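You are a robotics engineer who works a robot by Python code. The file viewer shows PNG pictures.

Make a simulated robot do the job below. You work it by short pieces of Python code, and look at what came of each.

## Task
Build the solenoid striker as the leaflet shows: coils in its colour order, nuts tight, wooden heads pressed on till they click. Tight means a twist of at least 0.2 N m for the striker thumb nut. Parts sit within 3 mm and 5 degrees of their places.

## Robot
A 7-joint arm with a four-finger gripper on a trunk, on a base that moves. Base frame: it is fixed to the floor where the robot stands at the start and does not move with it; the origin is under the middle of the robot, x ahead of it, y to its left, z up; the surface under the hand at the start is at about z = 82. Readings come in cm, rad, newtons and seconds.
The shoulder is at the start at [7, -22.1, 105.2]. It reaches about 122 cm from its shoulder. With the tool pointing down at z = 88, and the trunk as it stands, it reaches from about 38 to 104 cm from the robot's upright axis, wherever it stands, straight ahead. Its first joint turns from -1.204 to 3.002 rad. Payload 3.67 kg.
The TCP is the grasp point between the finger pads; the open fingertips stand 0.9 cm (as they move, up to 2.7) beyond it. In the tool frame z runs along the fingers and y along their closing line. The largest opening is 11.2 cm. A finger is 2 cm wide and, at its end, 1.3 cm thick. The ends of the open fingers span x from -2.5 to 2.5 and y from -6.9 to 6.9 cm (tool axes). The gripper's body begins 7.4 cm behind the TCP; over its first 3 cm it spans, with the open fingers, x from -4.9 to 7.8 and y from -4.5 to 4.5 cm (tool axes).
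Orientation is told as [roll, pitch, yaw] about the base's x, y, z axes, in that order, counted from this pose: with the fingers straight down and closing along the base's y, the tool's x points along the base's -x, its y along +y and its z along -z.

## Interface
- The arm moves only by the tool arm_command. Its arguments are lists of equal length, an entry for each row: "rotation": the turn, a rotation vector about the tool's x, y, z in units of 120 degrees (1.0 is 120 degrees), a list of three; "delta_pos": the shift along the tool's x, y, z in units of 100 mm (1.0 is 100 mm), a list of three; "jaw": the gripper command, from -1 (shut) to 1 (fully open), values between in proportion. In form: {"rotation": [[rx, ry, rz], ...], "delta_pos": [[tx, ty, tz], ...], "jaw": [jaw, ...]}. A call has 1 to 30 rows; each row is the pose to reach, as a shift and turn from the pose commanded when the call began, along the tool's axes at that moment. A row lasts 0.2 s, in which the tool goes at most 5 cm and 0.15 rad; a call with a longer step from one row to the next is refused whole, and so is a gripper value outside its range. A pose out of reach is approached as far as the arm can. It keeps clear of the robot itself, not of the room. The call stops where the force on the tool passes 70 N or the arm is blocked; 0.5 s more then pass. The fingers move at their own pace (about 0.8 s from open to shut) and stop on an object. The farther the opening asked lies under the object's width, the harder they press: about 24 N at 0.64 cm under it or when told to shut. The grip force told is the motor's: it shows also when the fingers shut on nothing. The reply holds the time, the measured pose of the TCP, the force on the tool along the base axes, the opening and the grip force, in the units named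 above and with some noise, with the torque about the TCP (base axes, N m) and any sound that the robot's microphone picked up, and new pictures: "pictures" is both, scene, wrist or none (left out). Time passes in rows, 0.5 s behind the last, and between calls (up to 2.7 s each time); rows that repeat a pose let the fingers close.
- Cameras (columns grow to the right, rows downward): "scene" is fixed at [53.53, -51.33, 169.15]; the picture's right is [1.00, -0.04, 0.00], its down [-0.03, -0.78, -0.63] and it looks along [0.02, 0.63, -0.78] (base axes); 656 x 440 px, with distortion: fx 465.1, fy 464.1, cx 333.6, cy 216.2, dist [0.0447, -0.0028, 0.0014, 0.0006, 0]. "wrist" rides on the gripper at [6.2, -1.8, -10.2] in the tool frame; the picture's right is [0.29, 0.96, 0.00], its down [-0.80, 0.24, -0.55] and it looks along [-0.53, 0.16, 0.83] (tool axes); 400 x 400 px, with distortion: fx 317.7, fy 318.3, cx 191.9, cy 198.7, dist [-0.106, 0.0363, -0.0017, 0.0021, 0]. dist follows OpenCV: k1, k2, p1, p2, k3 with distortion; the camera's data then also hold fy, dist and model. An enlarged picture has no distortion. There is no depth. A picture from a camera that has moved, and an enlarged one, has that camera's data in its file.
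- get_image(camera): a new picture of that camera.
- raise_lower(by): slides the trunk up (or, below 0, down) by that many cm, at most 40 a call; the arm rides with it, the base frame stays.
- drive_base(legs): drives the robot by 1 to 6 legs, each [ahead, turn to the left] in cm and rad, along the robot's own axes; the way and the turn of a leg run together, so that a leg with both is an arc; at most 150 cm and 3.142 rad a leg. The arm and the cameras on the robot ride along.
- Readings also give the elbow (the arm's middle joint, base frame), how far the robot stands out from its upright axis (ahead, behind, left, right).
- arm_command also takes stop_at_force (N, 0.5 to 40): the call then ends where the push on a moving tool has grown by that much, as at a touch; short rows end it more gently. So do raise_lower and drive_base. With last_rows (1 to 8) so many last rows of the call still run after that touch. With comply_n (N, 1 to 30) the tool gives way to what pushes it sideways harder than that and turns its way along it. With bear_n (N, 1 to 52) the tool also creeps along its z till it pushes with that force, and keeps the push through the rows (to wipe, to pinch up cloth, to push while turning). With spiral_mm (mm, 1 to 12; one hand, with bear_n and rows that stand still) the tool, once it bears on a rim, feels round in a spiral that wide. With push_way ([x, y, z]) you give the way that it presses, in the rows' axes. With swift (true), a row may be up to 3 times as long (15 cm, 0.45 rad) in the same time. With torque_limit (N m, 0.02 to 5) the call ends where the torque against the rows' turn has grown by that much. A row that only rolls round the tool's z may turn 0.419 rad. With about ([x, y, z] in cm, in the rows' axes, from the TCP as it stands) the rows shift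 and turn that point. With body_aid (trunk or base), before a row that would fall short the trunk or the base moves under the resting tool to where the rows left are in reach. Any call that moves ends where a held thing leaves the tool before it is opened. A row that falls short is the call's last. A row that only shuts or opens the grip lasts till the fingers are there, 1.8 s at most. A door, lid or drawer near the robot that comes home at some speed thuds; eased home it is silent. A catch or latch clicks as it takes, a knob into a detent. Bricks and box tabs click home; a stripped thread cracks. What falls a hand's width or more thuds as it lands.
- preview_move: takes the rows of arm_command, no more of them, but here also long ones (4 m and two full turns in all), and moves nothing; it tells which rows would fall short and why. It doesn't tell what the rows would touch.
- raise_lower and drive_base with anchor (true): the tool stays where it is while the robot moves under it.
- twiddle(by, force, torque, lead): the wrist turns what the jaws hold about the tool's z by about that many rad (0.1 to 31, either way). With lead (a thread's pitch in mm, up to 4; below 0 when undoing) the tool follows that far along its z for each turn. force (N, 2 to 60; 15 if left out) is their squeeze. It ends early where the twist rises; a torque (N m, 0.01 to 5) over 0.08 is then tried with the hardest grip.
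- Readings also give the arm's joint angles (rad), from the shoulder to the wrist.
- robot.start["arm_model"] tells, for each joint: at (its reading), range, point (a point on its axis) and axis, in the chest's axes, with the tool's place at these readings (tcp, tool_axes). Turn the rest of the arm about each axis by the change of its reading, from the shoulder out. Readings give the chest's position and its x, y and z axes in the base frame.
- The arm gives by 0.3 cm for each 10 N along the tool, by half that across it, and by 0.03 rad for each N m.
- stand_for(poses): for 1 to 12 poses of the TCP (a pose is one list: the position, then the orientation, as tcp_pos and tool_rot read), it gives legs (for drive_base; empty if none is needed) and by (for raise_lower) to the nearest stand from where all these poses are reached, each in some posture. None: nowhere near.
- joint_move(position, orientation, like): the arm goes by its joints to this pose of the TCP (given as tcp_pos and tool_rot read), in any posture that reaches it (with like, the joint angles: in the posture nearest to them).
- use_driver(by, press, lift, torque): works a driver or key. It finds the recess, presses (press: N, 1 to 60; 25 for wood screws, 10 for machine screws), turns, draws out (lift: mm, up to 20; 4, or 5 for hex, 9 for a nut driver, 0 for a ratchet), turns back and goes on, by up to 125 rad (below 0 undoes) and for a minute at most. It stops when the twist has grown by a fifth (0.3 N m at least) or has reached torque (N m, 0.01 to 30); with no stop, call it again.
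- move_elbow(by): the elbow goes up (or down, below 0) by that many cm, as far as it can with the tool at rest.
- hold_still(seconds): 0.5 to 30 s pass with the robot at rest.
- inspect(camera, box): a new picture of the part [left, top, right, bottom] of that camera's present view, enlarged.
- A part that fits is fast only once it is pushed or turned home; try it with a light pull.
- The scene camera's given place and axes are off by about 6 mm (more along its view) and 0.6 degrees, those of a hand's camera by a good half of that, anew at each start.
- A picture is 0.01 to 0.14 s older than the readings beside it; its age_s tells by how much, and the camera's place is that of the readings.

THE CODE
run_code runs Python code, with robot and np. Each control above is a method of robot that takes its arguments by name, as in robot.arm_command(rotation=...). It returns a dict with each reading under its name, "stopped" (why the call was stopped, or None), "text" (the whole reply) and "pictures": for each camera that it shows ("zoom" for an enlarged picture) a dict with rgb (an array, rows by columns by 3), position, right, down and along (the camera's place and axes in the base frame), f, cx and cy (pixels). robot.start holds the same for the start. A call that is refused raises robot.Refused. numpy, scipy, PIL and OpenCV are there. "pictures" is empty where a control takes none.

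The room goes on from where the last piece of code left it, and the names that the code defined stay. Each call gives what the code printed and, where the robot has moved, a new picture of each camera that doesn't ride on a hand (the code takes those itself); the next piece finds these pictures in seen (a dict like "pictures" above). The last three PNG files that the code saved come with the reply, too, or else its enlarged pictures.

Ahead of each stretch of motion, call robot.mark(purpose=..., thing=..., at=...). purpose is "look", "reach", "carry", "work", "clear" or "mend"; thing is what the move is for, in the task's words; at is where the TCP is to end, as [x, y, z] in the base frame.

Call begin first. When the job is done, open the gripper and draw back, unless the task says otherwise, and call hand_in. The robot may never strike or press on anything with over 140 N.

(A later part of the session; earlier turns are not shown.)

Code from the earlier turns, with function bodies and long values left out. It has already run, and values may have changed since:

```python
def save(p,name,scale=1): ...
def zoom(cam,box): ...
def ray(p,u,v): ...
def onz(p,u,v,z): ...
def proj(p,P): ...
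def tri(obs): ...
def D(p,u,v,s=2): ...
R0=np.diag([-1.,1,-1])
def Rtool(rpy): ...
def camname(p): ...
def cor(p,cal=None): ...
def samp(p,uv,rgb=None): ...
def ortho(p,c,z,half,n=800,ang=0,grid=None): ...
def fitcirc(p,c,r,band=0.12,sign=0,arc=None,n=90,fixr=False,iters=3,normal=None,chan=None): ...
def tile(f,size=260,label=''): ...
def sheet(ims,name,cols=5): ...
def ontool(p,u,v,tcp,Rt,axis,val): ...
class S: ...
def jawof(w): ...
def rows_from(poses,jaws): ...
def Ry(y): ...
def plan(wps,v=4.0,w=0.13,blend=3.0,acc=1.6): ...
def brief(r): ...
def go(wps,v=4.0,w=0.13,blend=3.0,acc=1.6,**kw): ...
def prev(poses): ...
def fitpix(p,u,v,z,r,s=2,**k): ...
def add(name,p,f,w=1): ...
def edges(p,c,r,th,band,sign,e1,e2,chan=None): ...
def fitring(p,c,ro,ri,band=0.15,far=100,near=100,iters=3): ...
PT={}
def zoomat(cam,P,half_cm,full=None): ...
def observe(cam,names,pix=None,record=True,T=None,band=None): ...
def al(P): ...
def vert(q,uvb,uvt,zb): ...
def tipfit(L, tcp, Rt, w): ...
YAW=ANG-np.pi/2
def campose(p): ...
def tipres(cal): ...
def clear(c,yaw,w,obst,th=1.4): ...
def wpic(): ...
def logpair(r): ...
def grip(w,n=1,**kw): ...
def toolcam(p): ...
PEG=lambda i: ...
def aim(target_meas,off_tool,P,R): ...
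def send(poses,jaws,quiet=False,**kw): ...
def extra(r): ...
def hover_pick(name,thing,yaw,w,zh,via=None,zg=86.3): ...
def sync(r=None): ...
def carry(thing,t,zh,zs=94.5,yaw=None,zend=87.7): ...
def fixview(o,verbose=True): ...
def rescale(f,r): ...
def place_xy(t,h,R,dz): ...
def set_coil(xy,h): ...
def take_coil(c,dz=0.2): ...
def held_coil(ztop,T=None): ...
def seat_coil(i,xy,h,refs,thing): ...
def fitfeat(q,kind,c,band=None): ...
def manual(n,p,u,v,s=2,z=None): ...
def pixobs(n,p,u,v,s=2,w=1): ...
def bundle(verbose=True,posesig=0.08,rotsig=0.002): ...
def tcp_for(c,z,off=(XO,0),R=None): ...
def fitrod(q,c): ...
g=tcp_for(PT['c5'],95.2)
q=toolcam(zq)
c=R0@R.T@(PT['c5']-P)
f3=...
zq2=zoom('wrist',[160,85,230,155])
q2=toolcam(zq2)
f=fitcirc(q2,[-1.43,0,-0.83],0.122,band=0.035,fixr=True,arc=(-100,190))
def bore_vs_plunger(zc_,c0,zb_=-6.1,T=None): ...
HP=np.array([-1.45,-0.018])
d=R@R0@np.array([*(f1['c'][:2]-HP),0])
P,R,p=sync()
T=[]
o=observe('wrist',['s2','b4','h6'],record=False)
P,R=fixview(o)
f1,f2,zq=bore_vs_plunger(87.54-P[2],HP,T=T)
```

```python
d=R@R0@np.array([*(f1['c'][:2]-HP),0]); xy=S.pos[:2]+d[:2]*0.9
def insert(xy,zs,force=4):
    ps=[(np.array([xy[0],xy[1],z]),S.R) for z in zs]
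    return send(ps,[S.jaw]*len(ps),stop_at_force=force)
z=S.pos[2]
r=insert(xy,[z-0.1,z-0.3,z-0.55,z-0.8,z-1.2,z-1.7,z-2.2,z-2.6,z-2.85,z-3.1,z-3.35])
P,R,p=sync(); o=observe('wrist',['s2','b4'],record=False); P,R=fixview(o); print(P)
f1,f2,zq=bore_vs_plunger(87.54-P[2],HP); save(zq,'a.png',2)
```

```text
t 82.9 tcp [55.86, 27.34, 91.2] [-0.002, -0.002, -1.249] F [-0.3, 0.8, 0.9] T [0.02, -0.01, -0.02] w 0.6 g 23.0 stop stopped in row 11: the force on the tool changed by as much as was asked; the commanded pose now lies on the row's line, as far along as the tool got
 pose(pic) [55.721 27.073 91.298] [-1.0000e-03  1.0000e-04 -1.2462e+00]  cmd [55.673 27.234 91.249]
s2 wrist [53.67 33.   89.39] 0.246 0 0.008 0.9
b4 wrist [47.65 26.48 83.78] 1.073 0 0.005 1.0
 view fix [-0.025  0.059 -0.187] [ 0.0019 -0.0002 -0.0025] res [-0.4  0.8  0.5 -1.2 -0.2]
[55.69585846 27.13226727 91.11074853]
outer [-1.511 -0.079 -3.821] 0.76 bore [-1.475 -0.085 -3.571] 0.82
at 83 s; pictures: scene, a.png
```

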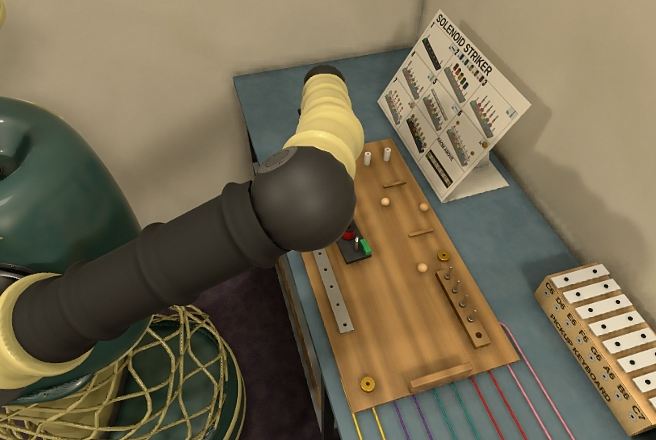

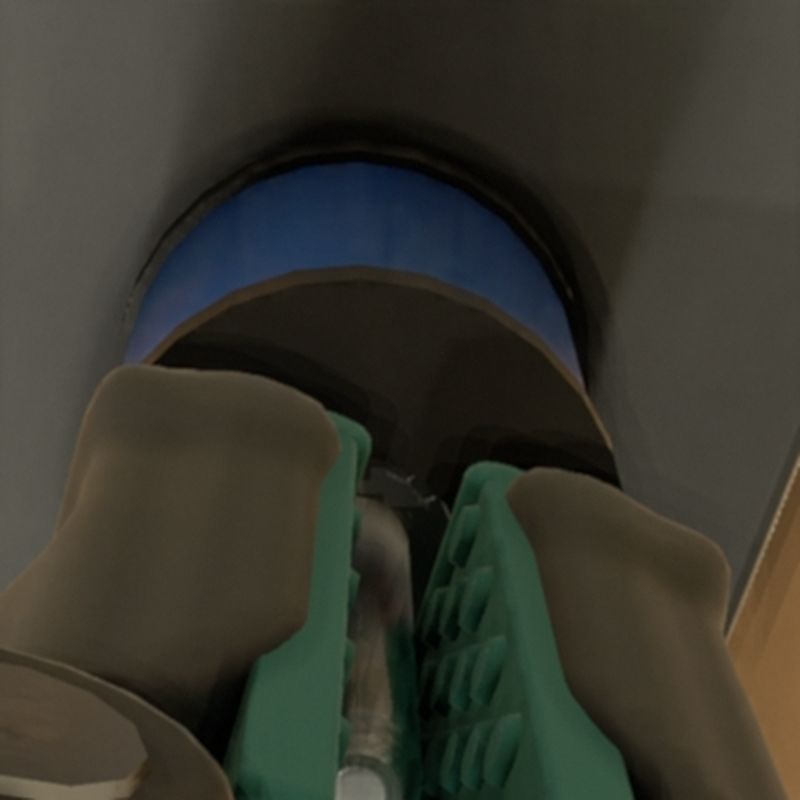

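```python
def go(wps,v=4.0,w=0.13,blend=3.0,acc=1.6,ease=False,**kw):
    ps,js=plan(wps,v,w,blend,acc)
    if ease:
        a=ps[-2][0] if len(ps)>1 else S.pos; b=ps[-1][0]
        ps=ps[:-1]+[(a+(b-a)*t,ps[-1][1]) for t in (0.68,0.93,1.0)]; js=js+[js[-1]]*2
    return send(ps,js,**kw)
def syncz():
    zc=S.pos[2]; P,R,p=sync(); P=P.copy(); S.z=(P[2]+S.last['tcp_pos'][2])/2; return P,R,p
def plunger_pick(n):
    robot.mark(purpose='clear',thing='plunger',at=[S.pos[0],S.pos[1],95.5]); grip(2.4)
    g=tcp_for(PT[n],92.0)
    robot.mark(purpose='reach',thing='plunger',at=[g[0],g[1],89.1])
    r=go([([S.pos[0],S.pos[1],96.5],),([g[0],g[1],95.5],YAW),(g,)],blend=3,ease=True)
    P,R,p=syncz(); save(p,'a.png',2)
    zp=zoom('wrist',[160,80,230,150]); q=toolcam(zp); f=fitrod(q,R0@R.T@(np.array([*PT[n][:2],88.33+P[2]-S.z])-P))
    c=P+R@R0@f['c']; print('rod',c.round(2),PT[n].round(2),round(f['mad'],4)); T=[tile(f,300)]; sheet(T,'b.png',1)
    assert np.linalg.norm(c[:2]-PT[n][:2])<0.35 and f['mad']<0.008
    g=tcp_for(c,c[2]+0.8,R=R)
    r=go([([g[0],g[1],g[2]+2.1],),(g,)],v=1.0,blend=0.3,stop_at_force=5); assert not r['stopped']
    r=grip(0); assert 0.45<r['width']<0.75
    P,R,p=syncz()
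def held_plunger(T):
    zq2=zoom('wrist',[160,85,230,155]); q2=toolcam(zq2)
    best=min((fitcirc(q2,[-1.5+dx,-0.01,-0.83],0.122,band=0.035,fixr=True,arc=(-100,190)) for dx in np.arange(-0.16,0.17,0.04)),key=lambda f:f['mad'])
    f3=fitcirc(q2,[best['c'][0],best['c'][1],-6.1],0.54,band=0.1,arc=(110,215),fixr=True)
    print('plunger top',best['c'].round(3),round(best['mad'],4),'lower edge',f3['c'].round(3),round(f3['inl'],2)); T+=[tile(best,300),tile(f3,300)]
    return best,f3
def plunger_hover(i):
    g=tcp_for(PT['c%d'%i],94.7)
    robot.mark(purpose='carry',thing='plunger',at=[g[0],g[1],91.3])
    r=go([([S.pos[0],S.pos[1],98.3],),([g[0],g[1],98.3],),(g,)],blend=3,ease=True)
    P,R,p=syncz(); T=[]
    ft,fb=held_plunger(T)
    f1,f2,zq=bore_vs_plunger(87.54-S.z,[-1.5,0],T=T); save(zq,'c.png',2); sheet(T,'b.png',4)
    return P,R,ft,fb,f1,f2
plunger_pick('r4')
P,R,ft,fb,f1,f2=plunger_hover(4)
```

```text
t 83.5 tcp [55.87, 27.33, 91.18] [-0.002, 0.0, -1.249] F [0.2, -0.2, 1.0] T [0.02, 0.0, -0.01] w 2.41 g 0.0 stop None
   >> mean force: [0.02, 0.02, 0.17]
t 87.5 tcp [84.26, -11.07, 92.03] [-0.002, 0.0, -1.249] F [-0.1, 1.0, 0.6] T [0.02, 0.02, 0.03] w 2.41 g 0.0 stop None
 pose(pic) [ 84.158 -11.147  92.045] [-3.0000e-04  7.0000e-04 -1.2457e+00]  cmd [ 84.226 -11.131  92.   ]
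rod [83.76 -9.75 88.34] [83.75 -9.71 88.31] 0.004
t 89.1 tcp [84.22, -11.12, 89.16] [-0.002, 0.0, -1.249] F [0.1, 0.3, 0.1] T [0.01, 0.01, -0.02] w 2.41 g 0.0 stop None
t 89.9 tcp [84.24, -11.16, 89.11] [-0.002, 0.0, -1.249] F [0.1, 0.2, 0.3] T [0.01, 0.0, 0.0] w 0.63 g 22.8 stop None
   >> mean force: [0.14, 0.03, 0.19]
 pose(pic) [ 84.252 -11.17   89.148] [-2.9000e-03  1.1000e-03 -1.2455e+00]  cmd [ 84.243 -11.166  89.138]
t 93.8 tcp [56.99, 23.21, 94.62] [-0.002, 0.0, -1.249] F [-0.1, -0.6, 0.6] T [-0.02, 0.01, 0.01] w 0.63 g 22.6 stop None
 pose(pic) [57.066 23.175 94.75 ] [-1.1000e-03 -4.0000e-04 -1.2471e+00]  cmd [56.976 23.012 94.7  ]
plunger top [-1.445e+00 -1.000e-03 -8.300e-01] 0.0039 lower edge [-1.564 -0.037 -6.1  ] 0.88
outer [-1.404  0.015 -7.395] 0.83 bore [-1.447 -0.026 -7.145] 0.98
at 94 s; pictures: scene, a.png, c.png, b.png
```

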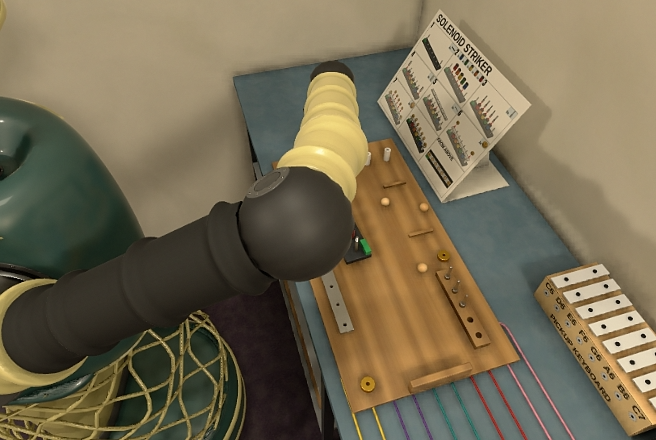

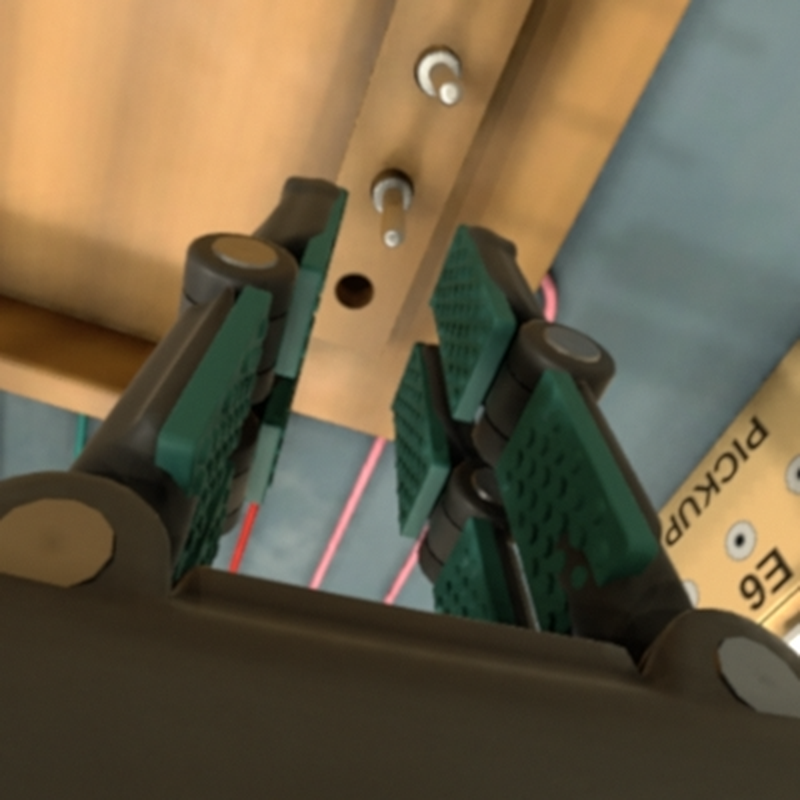

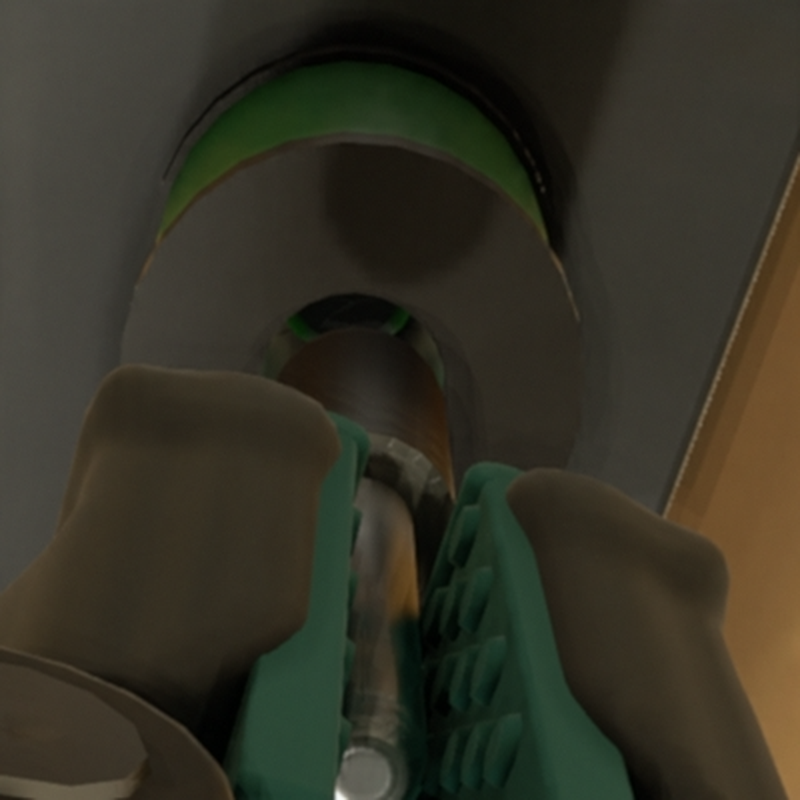

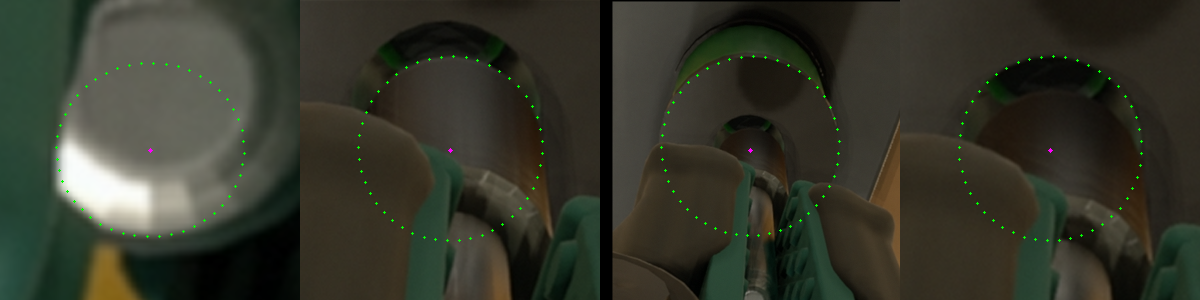

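```python
def plunger_insert(R,fb,f1):
    dd=f1['c'][:2]-fb['c'][:2]; print('offset',dd.round(3)); assert np.linalg.norm(dd)<0.4 and fb['inl']>0.7 and f1['inl']>0.7
    d=R@R0@np.array([*dd,0]); xy=S.pos[:2]+d[:2]*0.95; k=S.pos[2]-S.z
    r=insert(xy,[z+k for z in (94.35,94.1,93.85,93.6,93.2,92.7,92.2,91.75,91.4,91.15,90.9,90.65)])
    P,R,p=syncz(); print('z',S.z); assert 90.95<S.z<91.5
plunger_insert(R,fb,f1)
plunger_pick('r3')
P,R,ft,fb,f1,f2=plunger_hover(3)
```

```text
offset [0.117 0.012]
t 96.7 tcp [57.11, 23.12, 91.26] [-0.002, 0.0, -1.249] F [0.7, 1.2, 1.8] T [0.01, 0.01, 0.0] w 0.63 g 23.2 stop stopped in row 12: the force on the tool changed by as much as was asked; the commanded pose now lies on the row's line, as far along as the tool got
 pose(pic) [57.061 23.066 91.208] [ 0.0013  0.0023 -1.2451]  cmd [57.112 23.073 91.24 ]
z 91.23406110857684
t 97.2 tcp [57.13, 23.11, 91.24] [-0.002, 0.0, -1.247] F [-0.6, -0.6, -0.1] T [0.01, 0.03, -0.01] w 2.4 g 0.1 stop None
   >> mean force: [0.08, 0.13, -0.13]
t 100.6 tcp [83.25, -8.12, 91.88] [-0.002, 0.0, -1.249] F [0.3, 0.1, 0.2] T [0.03, -0.02, 0.02] w 2.4 g 0.0 stop None
 pose(pic) [83.113 -8.017 91.983] [-0.0029  0.0019 -1.2467]  cmd [83.341 -7.846 92.   ]
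rod [82.79 -6.44 88.38] [82.86 -6.42 88.31] 0.005
t 102.1 tcp [83.55, -7.77, 89.23] [-0.002, 0.0, -1.247] F [-0.1, 0.3, 0.1] T [0.0, 0.0, 0.02] w 2.4 g 0.0 stop None
t 102.7 tcp [83.48, -7.6, 89.12] [-0.002, 0.0, -1.247] F [-0.4, 0.1, 0.2] T [-0.01, 0.01, -0.03] w 0.58 g 23.3 stop None
   >> mean force: [-0.01, -0.37, 0.02]
 pose(pic) [83.385 -7.863 89.235] [-0.0025  0.0017 -1.2455]  cmd [83.267 -7.86  89.182]
t 106.3 tcp [58.56, 19.04, 94.59] [-0.002, 0.0, -1.247] F [0.0, -1.1, -1.9] T [-0.01, 0.0, 0.02] w 0.58 g 23.0 stop None
 pose(pic) [58.417 19.013 94.671] [ 3.0000e-04  3.1000e-03 -1.2474e+00]  cmd [58.361 18.833 94.7  ]
plunger top [-1.482 -0.02  -0.83 ] 0.006 lower edge [-1.512 -0.036 -6.1  ] 0.91
outer [-1.397 -0.072 -7.341] 0.96 bore [-1.394 -0.071 -7.091] 0.98
at 106 s; pictures: scene, a.png, c.png, b.png
```

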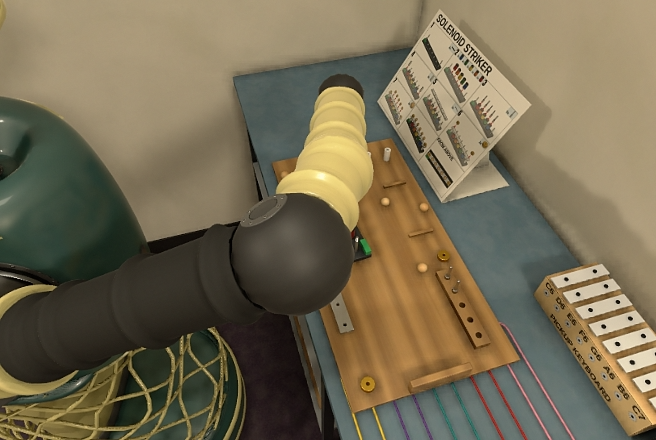

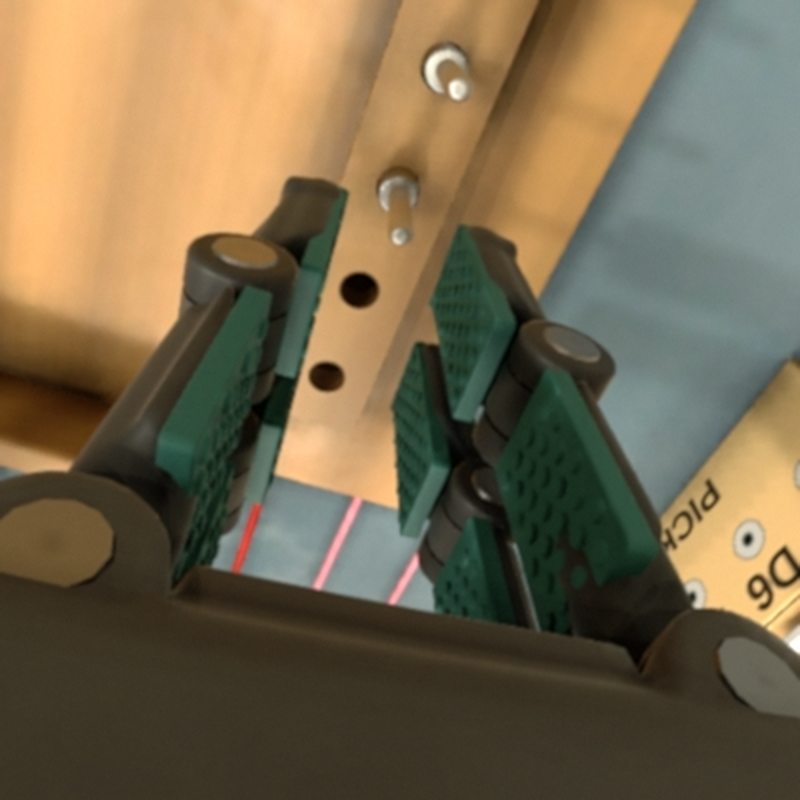

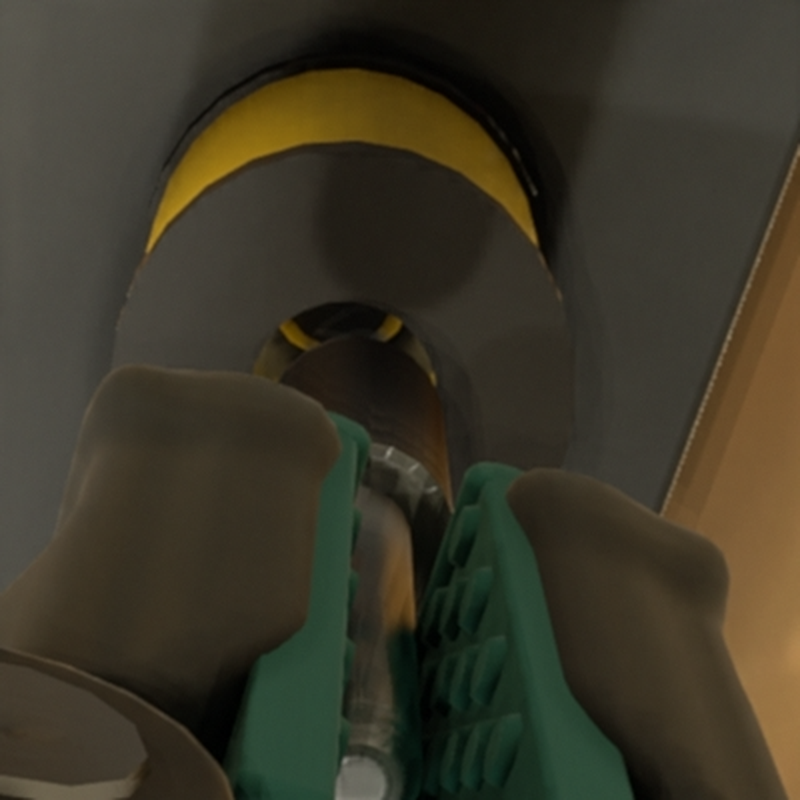

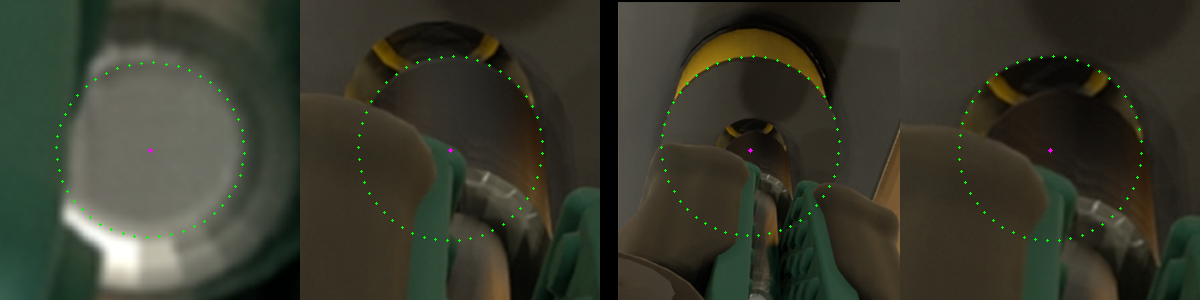

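```python
plunger_insert(R,fb,f1)
plunger_pick('r2')
P,R,ft,fb,f1,f2=plunger_hover(2)
```

```text
offset [ 0.118 -0.035]
t 109.1 tcp [58.57, 18.83, 91.26] [-0.002, 0.002, -1.247] F [0.0, 0.0, 1.1] T [0.03, 0.04, 0.03] w 0.58 g 23.1 stop stopped in row 12: the force on the tool changed by as much as was asked; the commanded pose now lies on the row's line, as far along as the tool got
 pose(pic) [58.493 18.782 91.268] [-0.0021  0.0045 -1.2466]  cmd [58.421 18.895 91.266]
z 91.26405459831477
t 109.7 tcp [58.59, 18.81, 91.24] [-0.002, 0.002, -1.247] F [0.1, 0.3, -0.5] T [0.0, 0.03, 0.01] w 2.4 g 0.0 stop None
   >> mean force: [-0.28, 0.21, 0.55]
t 112.9 tcp [82.39, -4.63, 91.98] [-0.004, 0.002, -1.247] F [-0.2, 0.5, -0.6] T [0.0, -0.01, 0.01] w 2.4 g 0.0 stop None
 pose(pic) [82.451 -4.527 91.942] [-0.0026  0.0038 -1.2465]  cmd [82.466 -4.575 92.   ]
rod [82.03 -3.09 88.31] [81.99 -3.15 88.31] 0.0048
t 114.5 tcp [82.57, -4.47, 89.13] [-0.002, 0.002, -1.247] F [0.8, 0.3, 0.5] T [-0.03, 0.02, 0.0] w 2.4 g 0.0 stop None
t 115.2 tcp [82.61, -4.48, 89.08] [-0.002, 0.002, -1.247] F [0.2, 0.2, -0.3] T [-0.02, 0.0, 0.01] w 0.62 g 22.7 stop None
   >> mean force: [-0.07, 0.23, 0.1]
 pose(pic) [82.558 -4.53  89.089] [-0.0032  0.0058 -1.2466]  cmd [82.507 -4.51  89.111]
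t 118.3 tcp [59.81, 14.76, 94.74] [-0.002, 0.002, -1.247] F [0.1, 0.7, -0.4] T [0.01, 0.02, -0.02] w 0.62 g 23.1 stop None
 pose(pic) [59.688 14.658 94.791] [-1.0000e-03  2.8000e-03 -1.2467e+00]  cmd [59.791 14.673 94.7  ]
plunger top [-1.694 -0.054 -0.83 ] 0.0051 lower edge [-1.815 -0.018 -6.1  ] 1.0
outer [-1.508  0.079 -7.475] 0.95 bore [-1.505  0.08  -7.225] 0.97
at 118 s; pictures: scene, a.png, c.png, b.png
```

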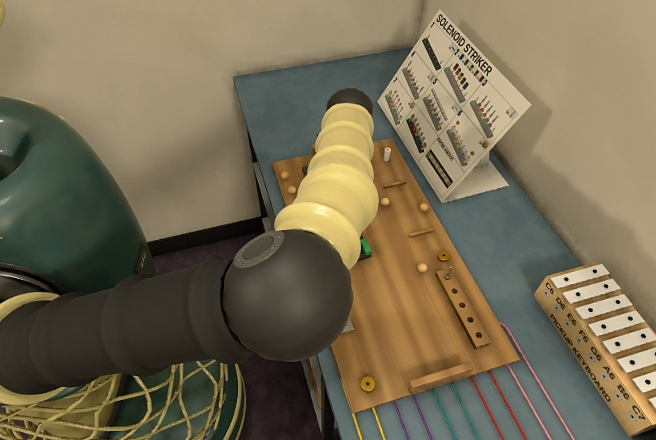

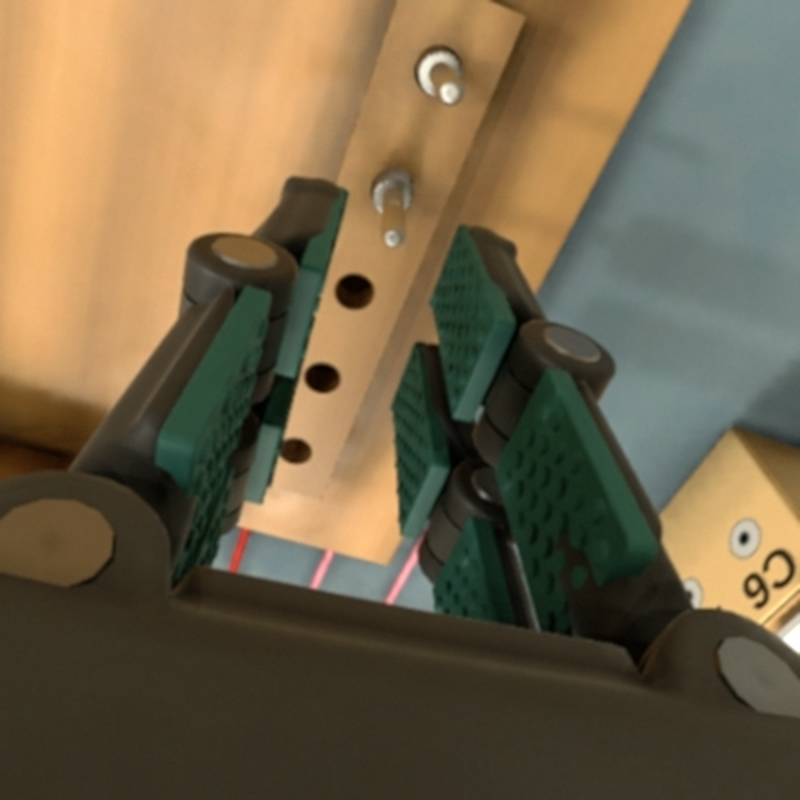

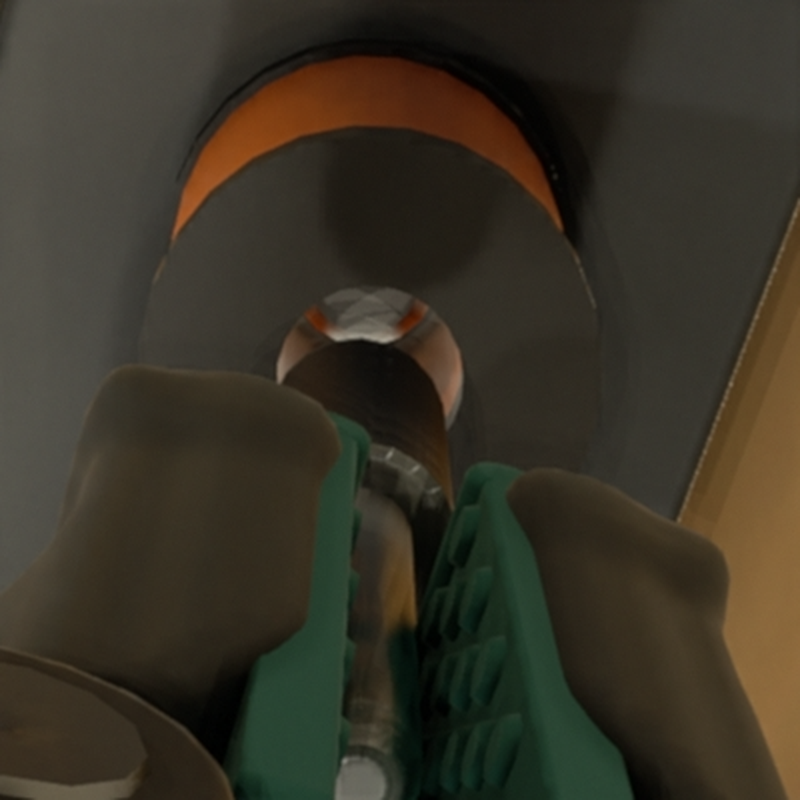

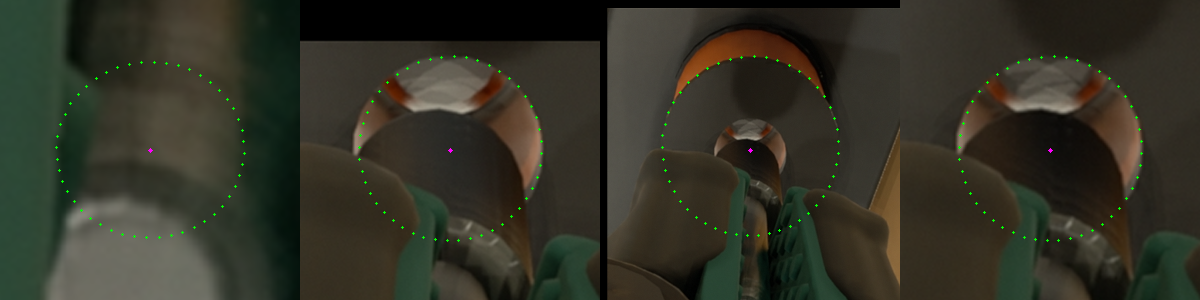

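```python
def held_plunger(T):
    zq2=zoom('wrist',[160,85,230,155]); q2=toolcam(zq2)
    f3=fitcirc(q2,[-1.5,-0.03,-6.1],0.54,band=0.1,arc=(115,215),fixr=True)
    print('plunger lower edge',f3['c'].round(3),round(f3['inl'],2)); T+=[tile(f3,300)]
    return None,f3
T=[];_,fb=held_plunger(T); sheet(T,'d.png',1); assert abs(fb['c'][0]+1.5)<0.09
plunger_insert(R,fb,f1)
plunger_pick('r1')
P,R,ft,fb,f1,f2=plunger_hover(1)
```

```text
plunger lower edge [-1.501 -0.02  -6.1  ] 0.94
offset [-0.003  0.1  ]
t 121.2 tcp [59.93, 14.62, 91.22] [-0.002, 0.002, -1.247] F [-0.2, 0.4, 0.5] T [0.04, 0.0, -0.03] w 0.62 g 22.5 stop stopped in row 12: the force on the tool changed by as much as was asked; the commanded pose now lies on the row's line, as far along as the tool got
 pose(pic) [59.883 14.729 91.268] [-0.0016  0.003  -1.2464]  cmd [59.778 14.691 91.25 ]
z 91.24421660180502
t 121.8 tcp [59.94, 14.6, 91.19] [-0.002, 0.003, -1.247] F [-0.5, 0.2, 0.0] T [-0.04, 0.0, 0.01] w 2.39 g 0.1 stop None
   >> mean force: [-0.04, 0.1, 0.38]
t 124.8 tcp [81.66, -1.36, 91.78] [-0.002, 0.003, -1.249] F [0.3, -0.4, -0.7] T [0.01, 0.01, -0.02] w 2.39 g 0.1 stop None
 pose(pic) [81.446 -1.339 91.885] [-0.0017  0.0036 -1.2474]  cmd [81.575 -1.297 92.   ]
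rod [81.03  0.2  88.38] [81.1   0.12 88.31] 0.0045
t 126.2 tcp [81.67, -1.16, 89.15] [-0.002, 0.002, -1.249] F [0.4, 0.4, -0.3] T [-0.02, 0.03, 0.02] w 2.39 g 0.2 stop None
t 126.9 tcp [81.66, -1.09, 89.21] [-0.002, 0.003, -1.249] F [-0.4, -0.1, 0.3] T [0.02, 0.03, -0.03] w 0.58 g 22.9 stop None
   >> mean force: [-0.01, 0.0, 0.26]
 pose(pic) [81.601 -1.103 89.317] [-0.0023  0.0047 -1.2483]  cmd [81.508 -1.224 89.183]
t 129.7 tcp [61.16, 10.38, 94.56] [0.0, -0.002, -1.247] F [0.8, -0.3, -0.5] T [-0.02, 0.0, 0.0] w 0.58 g 23.0 stop None
 pose(pic) [61.056 10.375 94.534] [ 8.0000e-04  1.2000e-03 -1.2476e+00]  cmd [61.157 10.427 94.7  ]
plunger lower edge [-1.503 -0.007 -6.1  ] 0.49
outer [-1.574  0.13  -7.257] 0.93 bore [-1.572  0.126 -7.007] 1.0
at 130 s; pictures: scene, a.png, c.png, b.png
```

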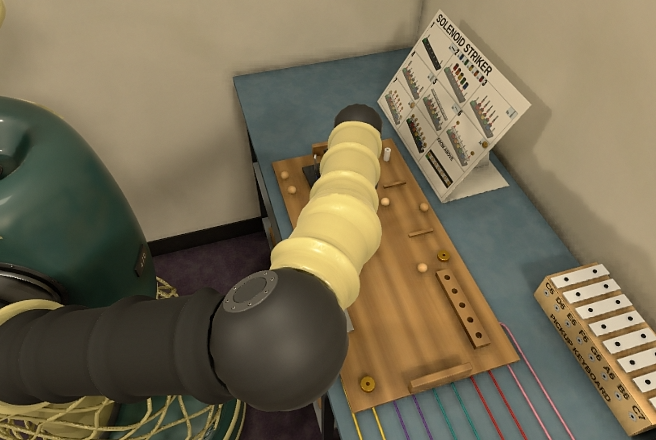

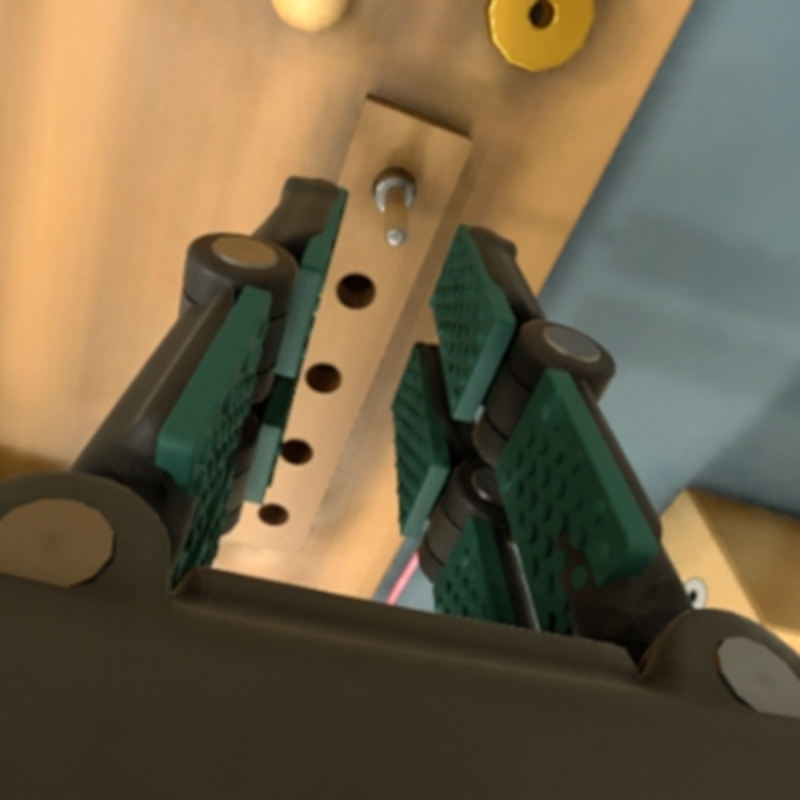

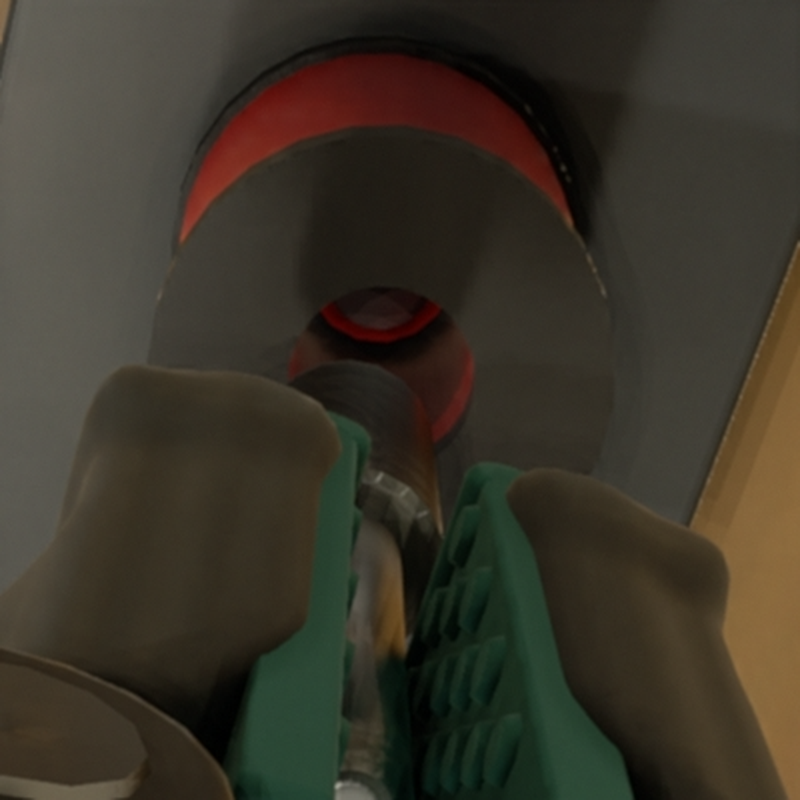

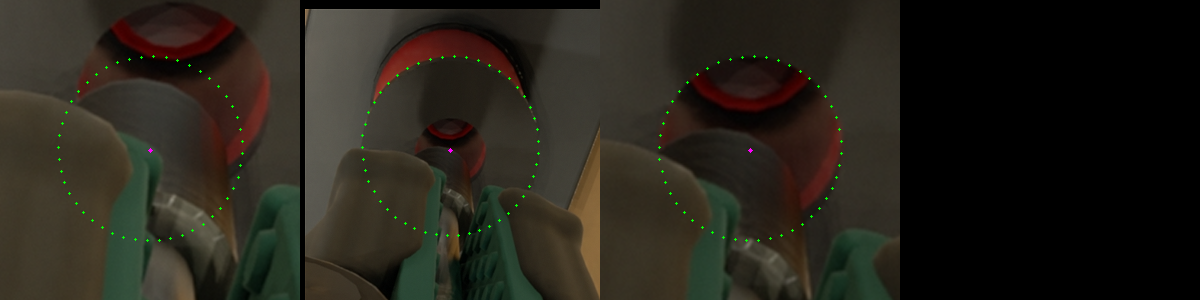

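```python
zq2=zoom('wrist',[160,85,230,155]); q2=toolcam(zq2)
fb=fitcirc(q2,[-1.36,-0.03,-6.1],0.54,band=0.06,arc=(115,215),fixr=True); print(fb['c'],fb['inl']); sheet([tile(fb,300)],'a.png',1)
assert abs(fb['c'][0]+1.36)<0.06
plunger_insert(R,fb,f1)
save(wpic(),'b.png',2)
```

```text
[-1.36010702 -0.04868436 -6.1       ] 0.9777777777777777
offset [-0.211  0.174]
t 132.5 tcp [61.29, 10.78, 91.31] [0.0, 0.0, -1.247] F [-0.6, -0.5, 0.2] T [0.04, -0.04, -0.02] w 0.58 g 22.7 stop stopped in row 12: the force on the tool changed by as much as was asked; the commanded pose now lies on the row's line, as far along as the tool got
 pose(pic) [61.12  10.682 91.315] [ 0.0019  0.0013 -1.247 ]  cmd [61.15  10.618 91.312]
z 91.31261787054507
at 133 s; pictures: scene, a.png, b.png
```

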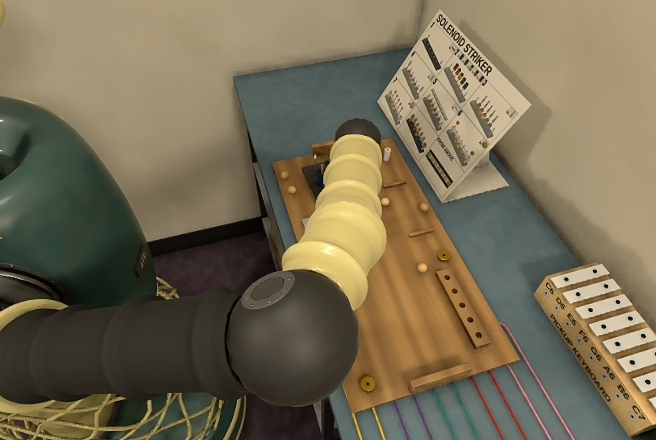

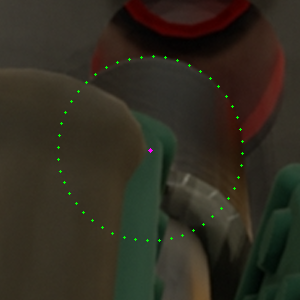

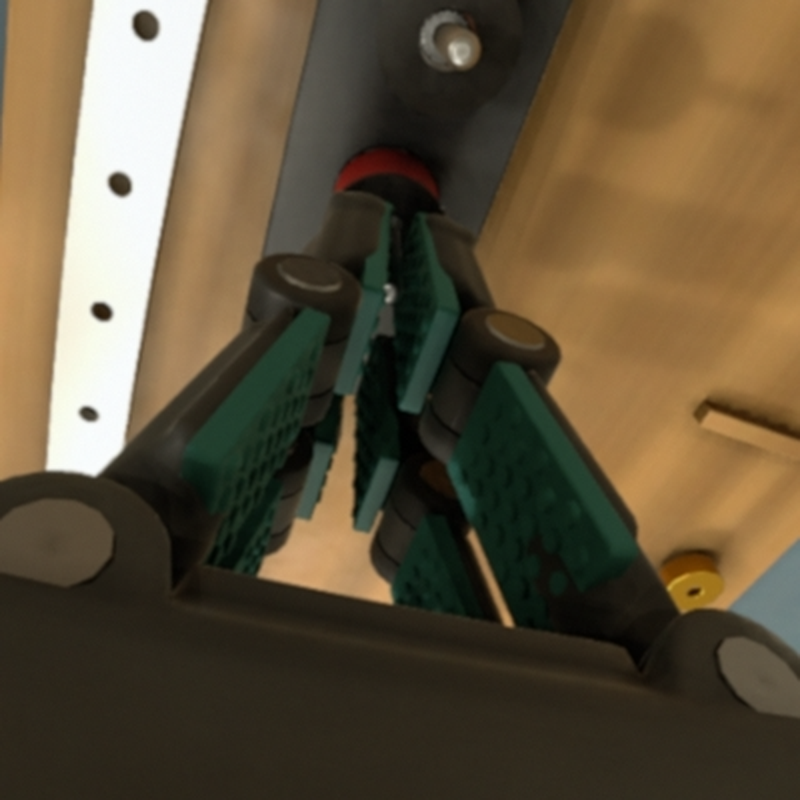

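```python
robot.mark(purpose='clear',thing='plunger',at=[S.pos[0],S.pos[1],95.5]); grip(2.4)
c=PT['sp2']
r=hover_pick('sp2','spacer',YAW,3.0,90.2,via=[([S.pos[0],S.pos[1],97.5],),([c[0],c[1],95],)],zg=87.2)
P,R,p=syncz(); save(p,'a.png',2)
T=[];o=observe('wrist',['sp2','sp1'],T=T,record=False); sheet(T,'b.png',2); print(PT['sp2'],rescale(o['sp2'],0.797))
q=o['sp2']['p']; f=fitcirc(q,o['sp2']['c'],0.35,band=0.08,sign=1); print('bore',f['r'],f['inl'])
save(zoom('scene',[295,165,405,239]),'c.png',2)
```

```text
t 133.1 tcp [61.31, 10.76, 91.29] [0.0, 0.0, -1.247] F [0.8, 0.2, 0.0] T [0.04, 0.01, 0.0] w 2.42 g 0.0 stop None
   >> mean force: [-0.16, 0.23, 0.41]
t 136.3 tcp [72.81, 37.84, 90.33] [0.005, 0.003, -1.247] F [-0.3, -0.2, -0.5] T [0.01, 0.0, 0.02] w 3.0 g 0.1 stop None
 pose(pic) [72.674 37.837 90.205] [ 0.0055  0.0073 -1.2454]  cmd [72.523 37.894 90.2  ]
sp2 wrist [72.47 37.86 86.25] 0.797 0 0.002 0.93
sp1 wrist [67.16 36.43 86.25] 0.797 0 0.001 0.99
[72.52337834 37.89369916 86.24598337] [72.4674184  37.86674456 86.25497204]
bore 0.3462243230507156 1.0
at 136 s; pictures: scene, a.png, b.png, c.png
```

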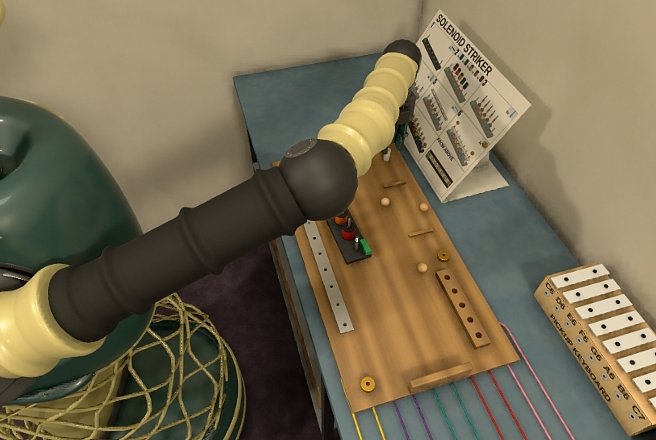

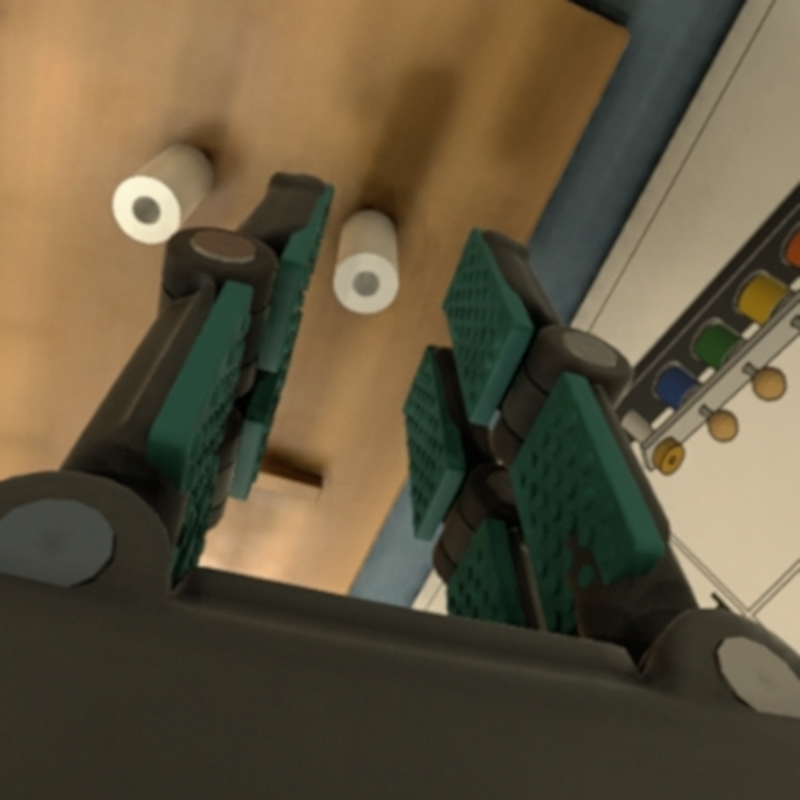

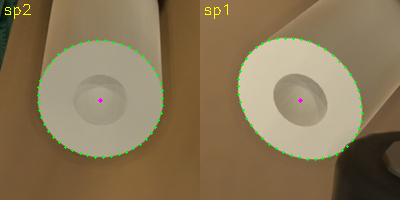

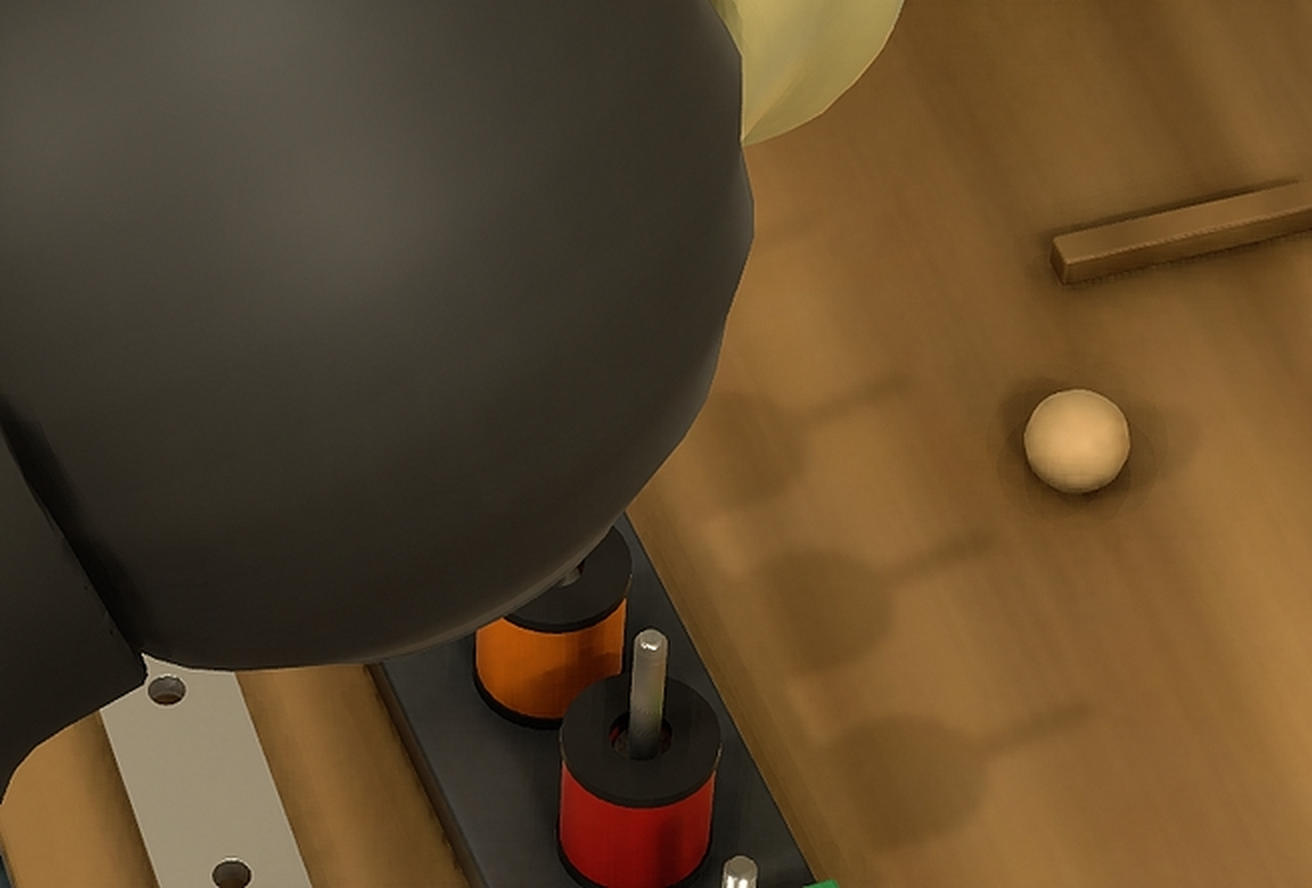

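```python
def held_spacer(T,z=-0.95):
    p=zoom('wrist',[145,105,235,200]); q=toolcam(p)
    f=fitcirc(q,[0,0,z],0.346,band=0.15,sign=1,arc=(-20,200)); f=fitcirc(q,f['c'],0.346,band=0.05,sign=1,arc=(-20,200),fixr=True)
    g=fitcirc(q,f['c']-[0,0,3.43],0.797,band=0.12,arc=(130,205),fixr=True)
    print('spacer top',f['c'].round(3),round(f['inl'],2),'bottom',g['c'].round(3),round(g['inl'],2)); T+=[tile(f,300),tile(g,300)]
    return f,g,p
def take_spacer(c):
    r=go([([c[0],c[1],c[2]+3.0],),([c[0],c[1],c[2]+0.95],)],v=1.0,blend=0.3,stop_at_force=5); assert not r['stopped']
    P,R,p=syncz(); zp=zoom('wrist',[145,105,235,200]); f=fitcirc(toolcam(zp),[0,0,-0.95],0.797,band=0.2,sign=-1); h=rescale(f,0.797); print('before closing',h.round(3),round(f['inl'],2))
    r=grip(0.6); P,R,p=syncz()
    return h
h=take_spacer(rescale(o['sp2'],0.797))
T=[];f,g,zp=held_spacer(T,h[2]); save(zp,'a.png',2)
assert 0.9<S.last['width']<1.7
t=PT['s2']
robot.mark(purpose='carry',thing='spacer',at=[t[0],t[1],88.6])
r=go([([S.pos[0],S.pos[1],98.5],),([t[0],t[1],98.5],),([t[0],t[1],97.0],)],blend=3,ease=True)
P,R,p=syncz(); save(p,'c.png',2)
f,g,zp=held_spacer(T,h[2])
o=observe('wrist',['s2','b5','b4'],T=None,record=False); T.append(tile(o['s2'],300)); sheet(T,'b.png',5)
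```

```text
t 138.0 tcp [72.59, 37.95, 87.22] [0.005, 0.003, -1.247] F [0.6, 0.2, -0.4] T [-0.03, -0.04, -0.01] w 3.0 g 0.1 stop None
 pose(pic) [72.492 37.936 87.199] [ 0.0057  0.0051 -1.2455]  cmd [72.467 37.867 87.205]
before closing [ 0.02   0.056 -0.962] 0.98
t 139.9 tcp [72.59, 37.93, 87.01] [0.005, 0.003, -1.247] F [0.4, 0.6, 0.0] T [-0.01, 0.0, -0.02] w 1.18 g 19.9 stop None
   >> mean force: [0.0, -0.06, 0.22]
 pose(pic) [72.457 37.687 87.281] [ 0.0049  0.0045 -1.2456]  cmd [72.492 37.936 87.199]
spacer top [-0.085 -0.002 -0.962] 1.0 bottom [-0.062 -0.021 -4.392] 0.94
t 142.3 tcp [53.75, 33.2, 96.83] [-0.002, -0.003, -1.245] F [-0.3, -0.4, 0.0] T [0.0, 0.03, -0.01] w 1.18 g 20.6 stop None
 pose(pic) [53.522 33.174 97.015] [ 7.0000e-04 -6.0000e-04 -1.2457e+00]  cmd [53.64  33.051 97.   ]
spacer top [-0.084 -0.003 -0.962] 1.0 bottom [-0.062 -0.019 -4.392] 0.99
s2 wrist [53.69 33.08 89.39] 0.202 0 0.011 0.86
b5 wrist [45.66 31.69 83.75] 1.069 0 0.006 0.99
b4 wrist [47.5  26.66 83.73] 1.075 0 0.005 1.0
at 142 s; pictures: scene, a.png, c.png, b.png
```

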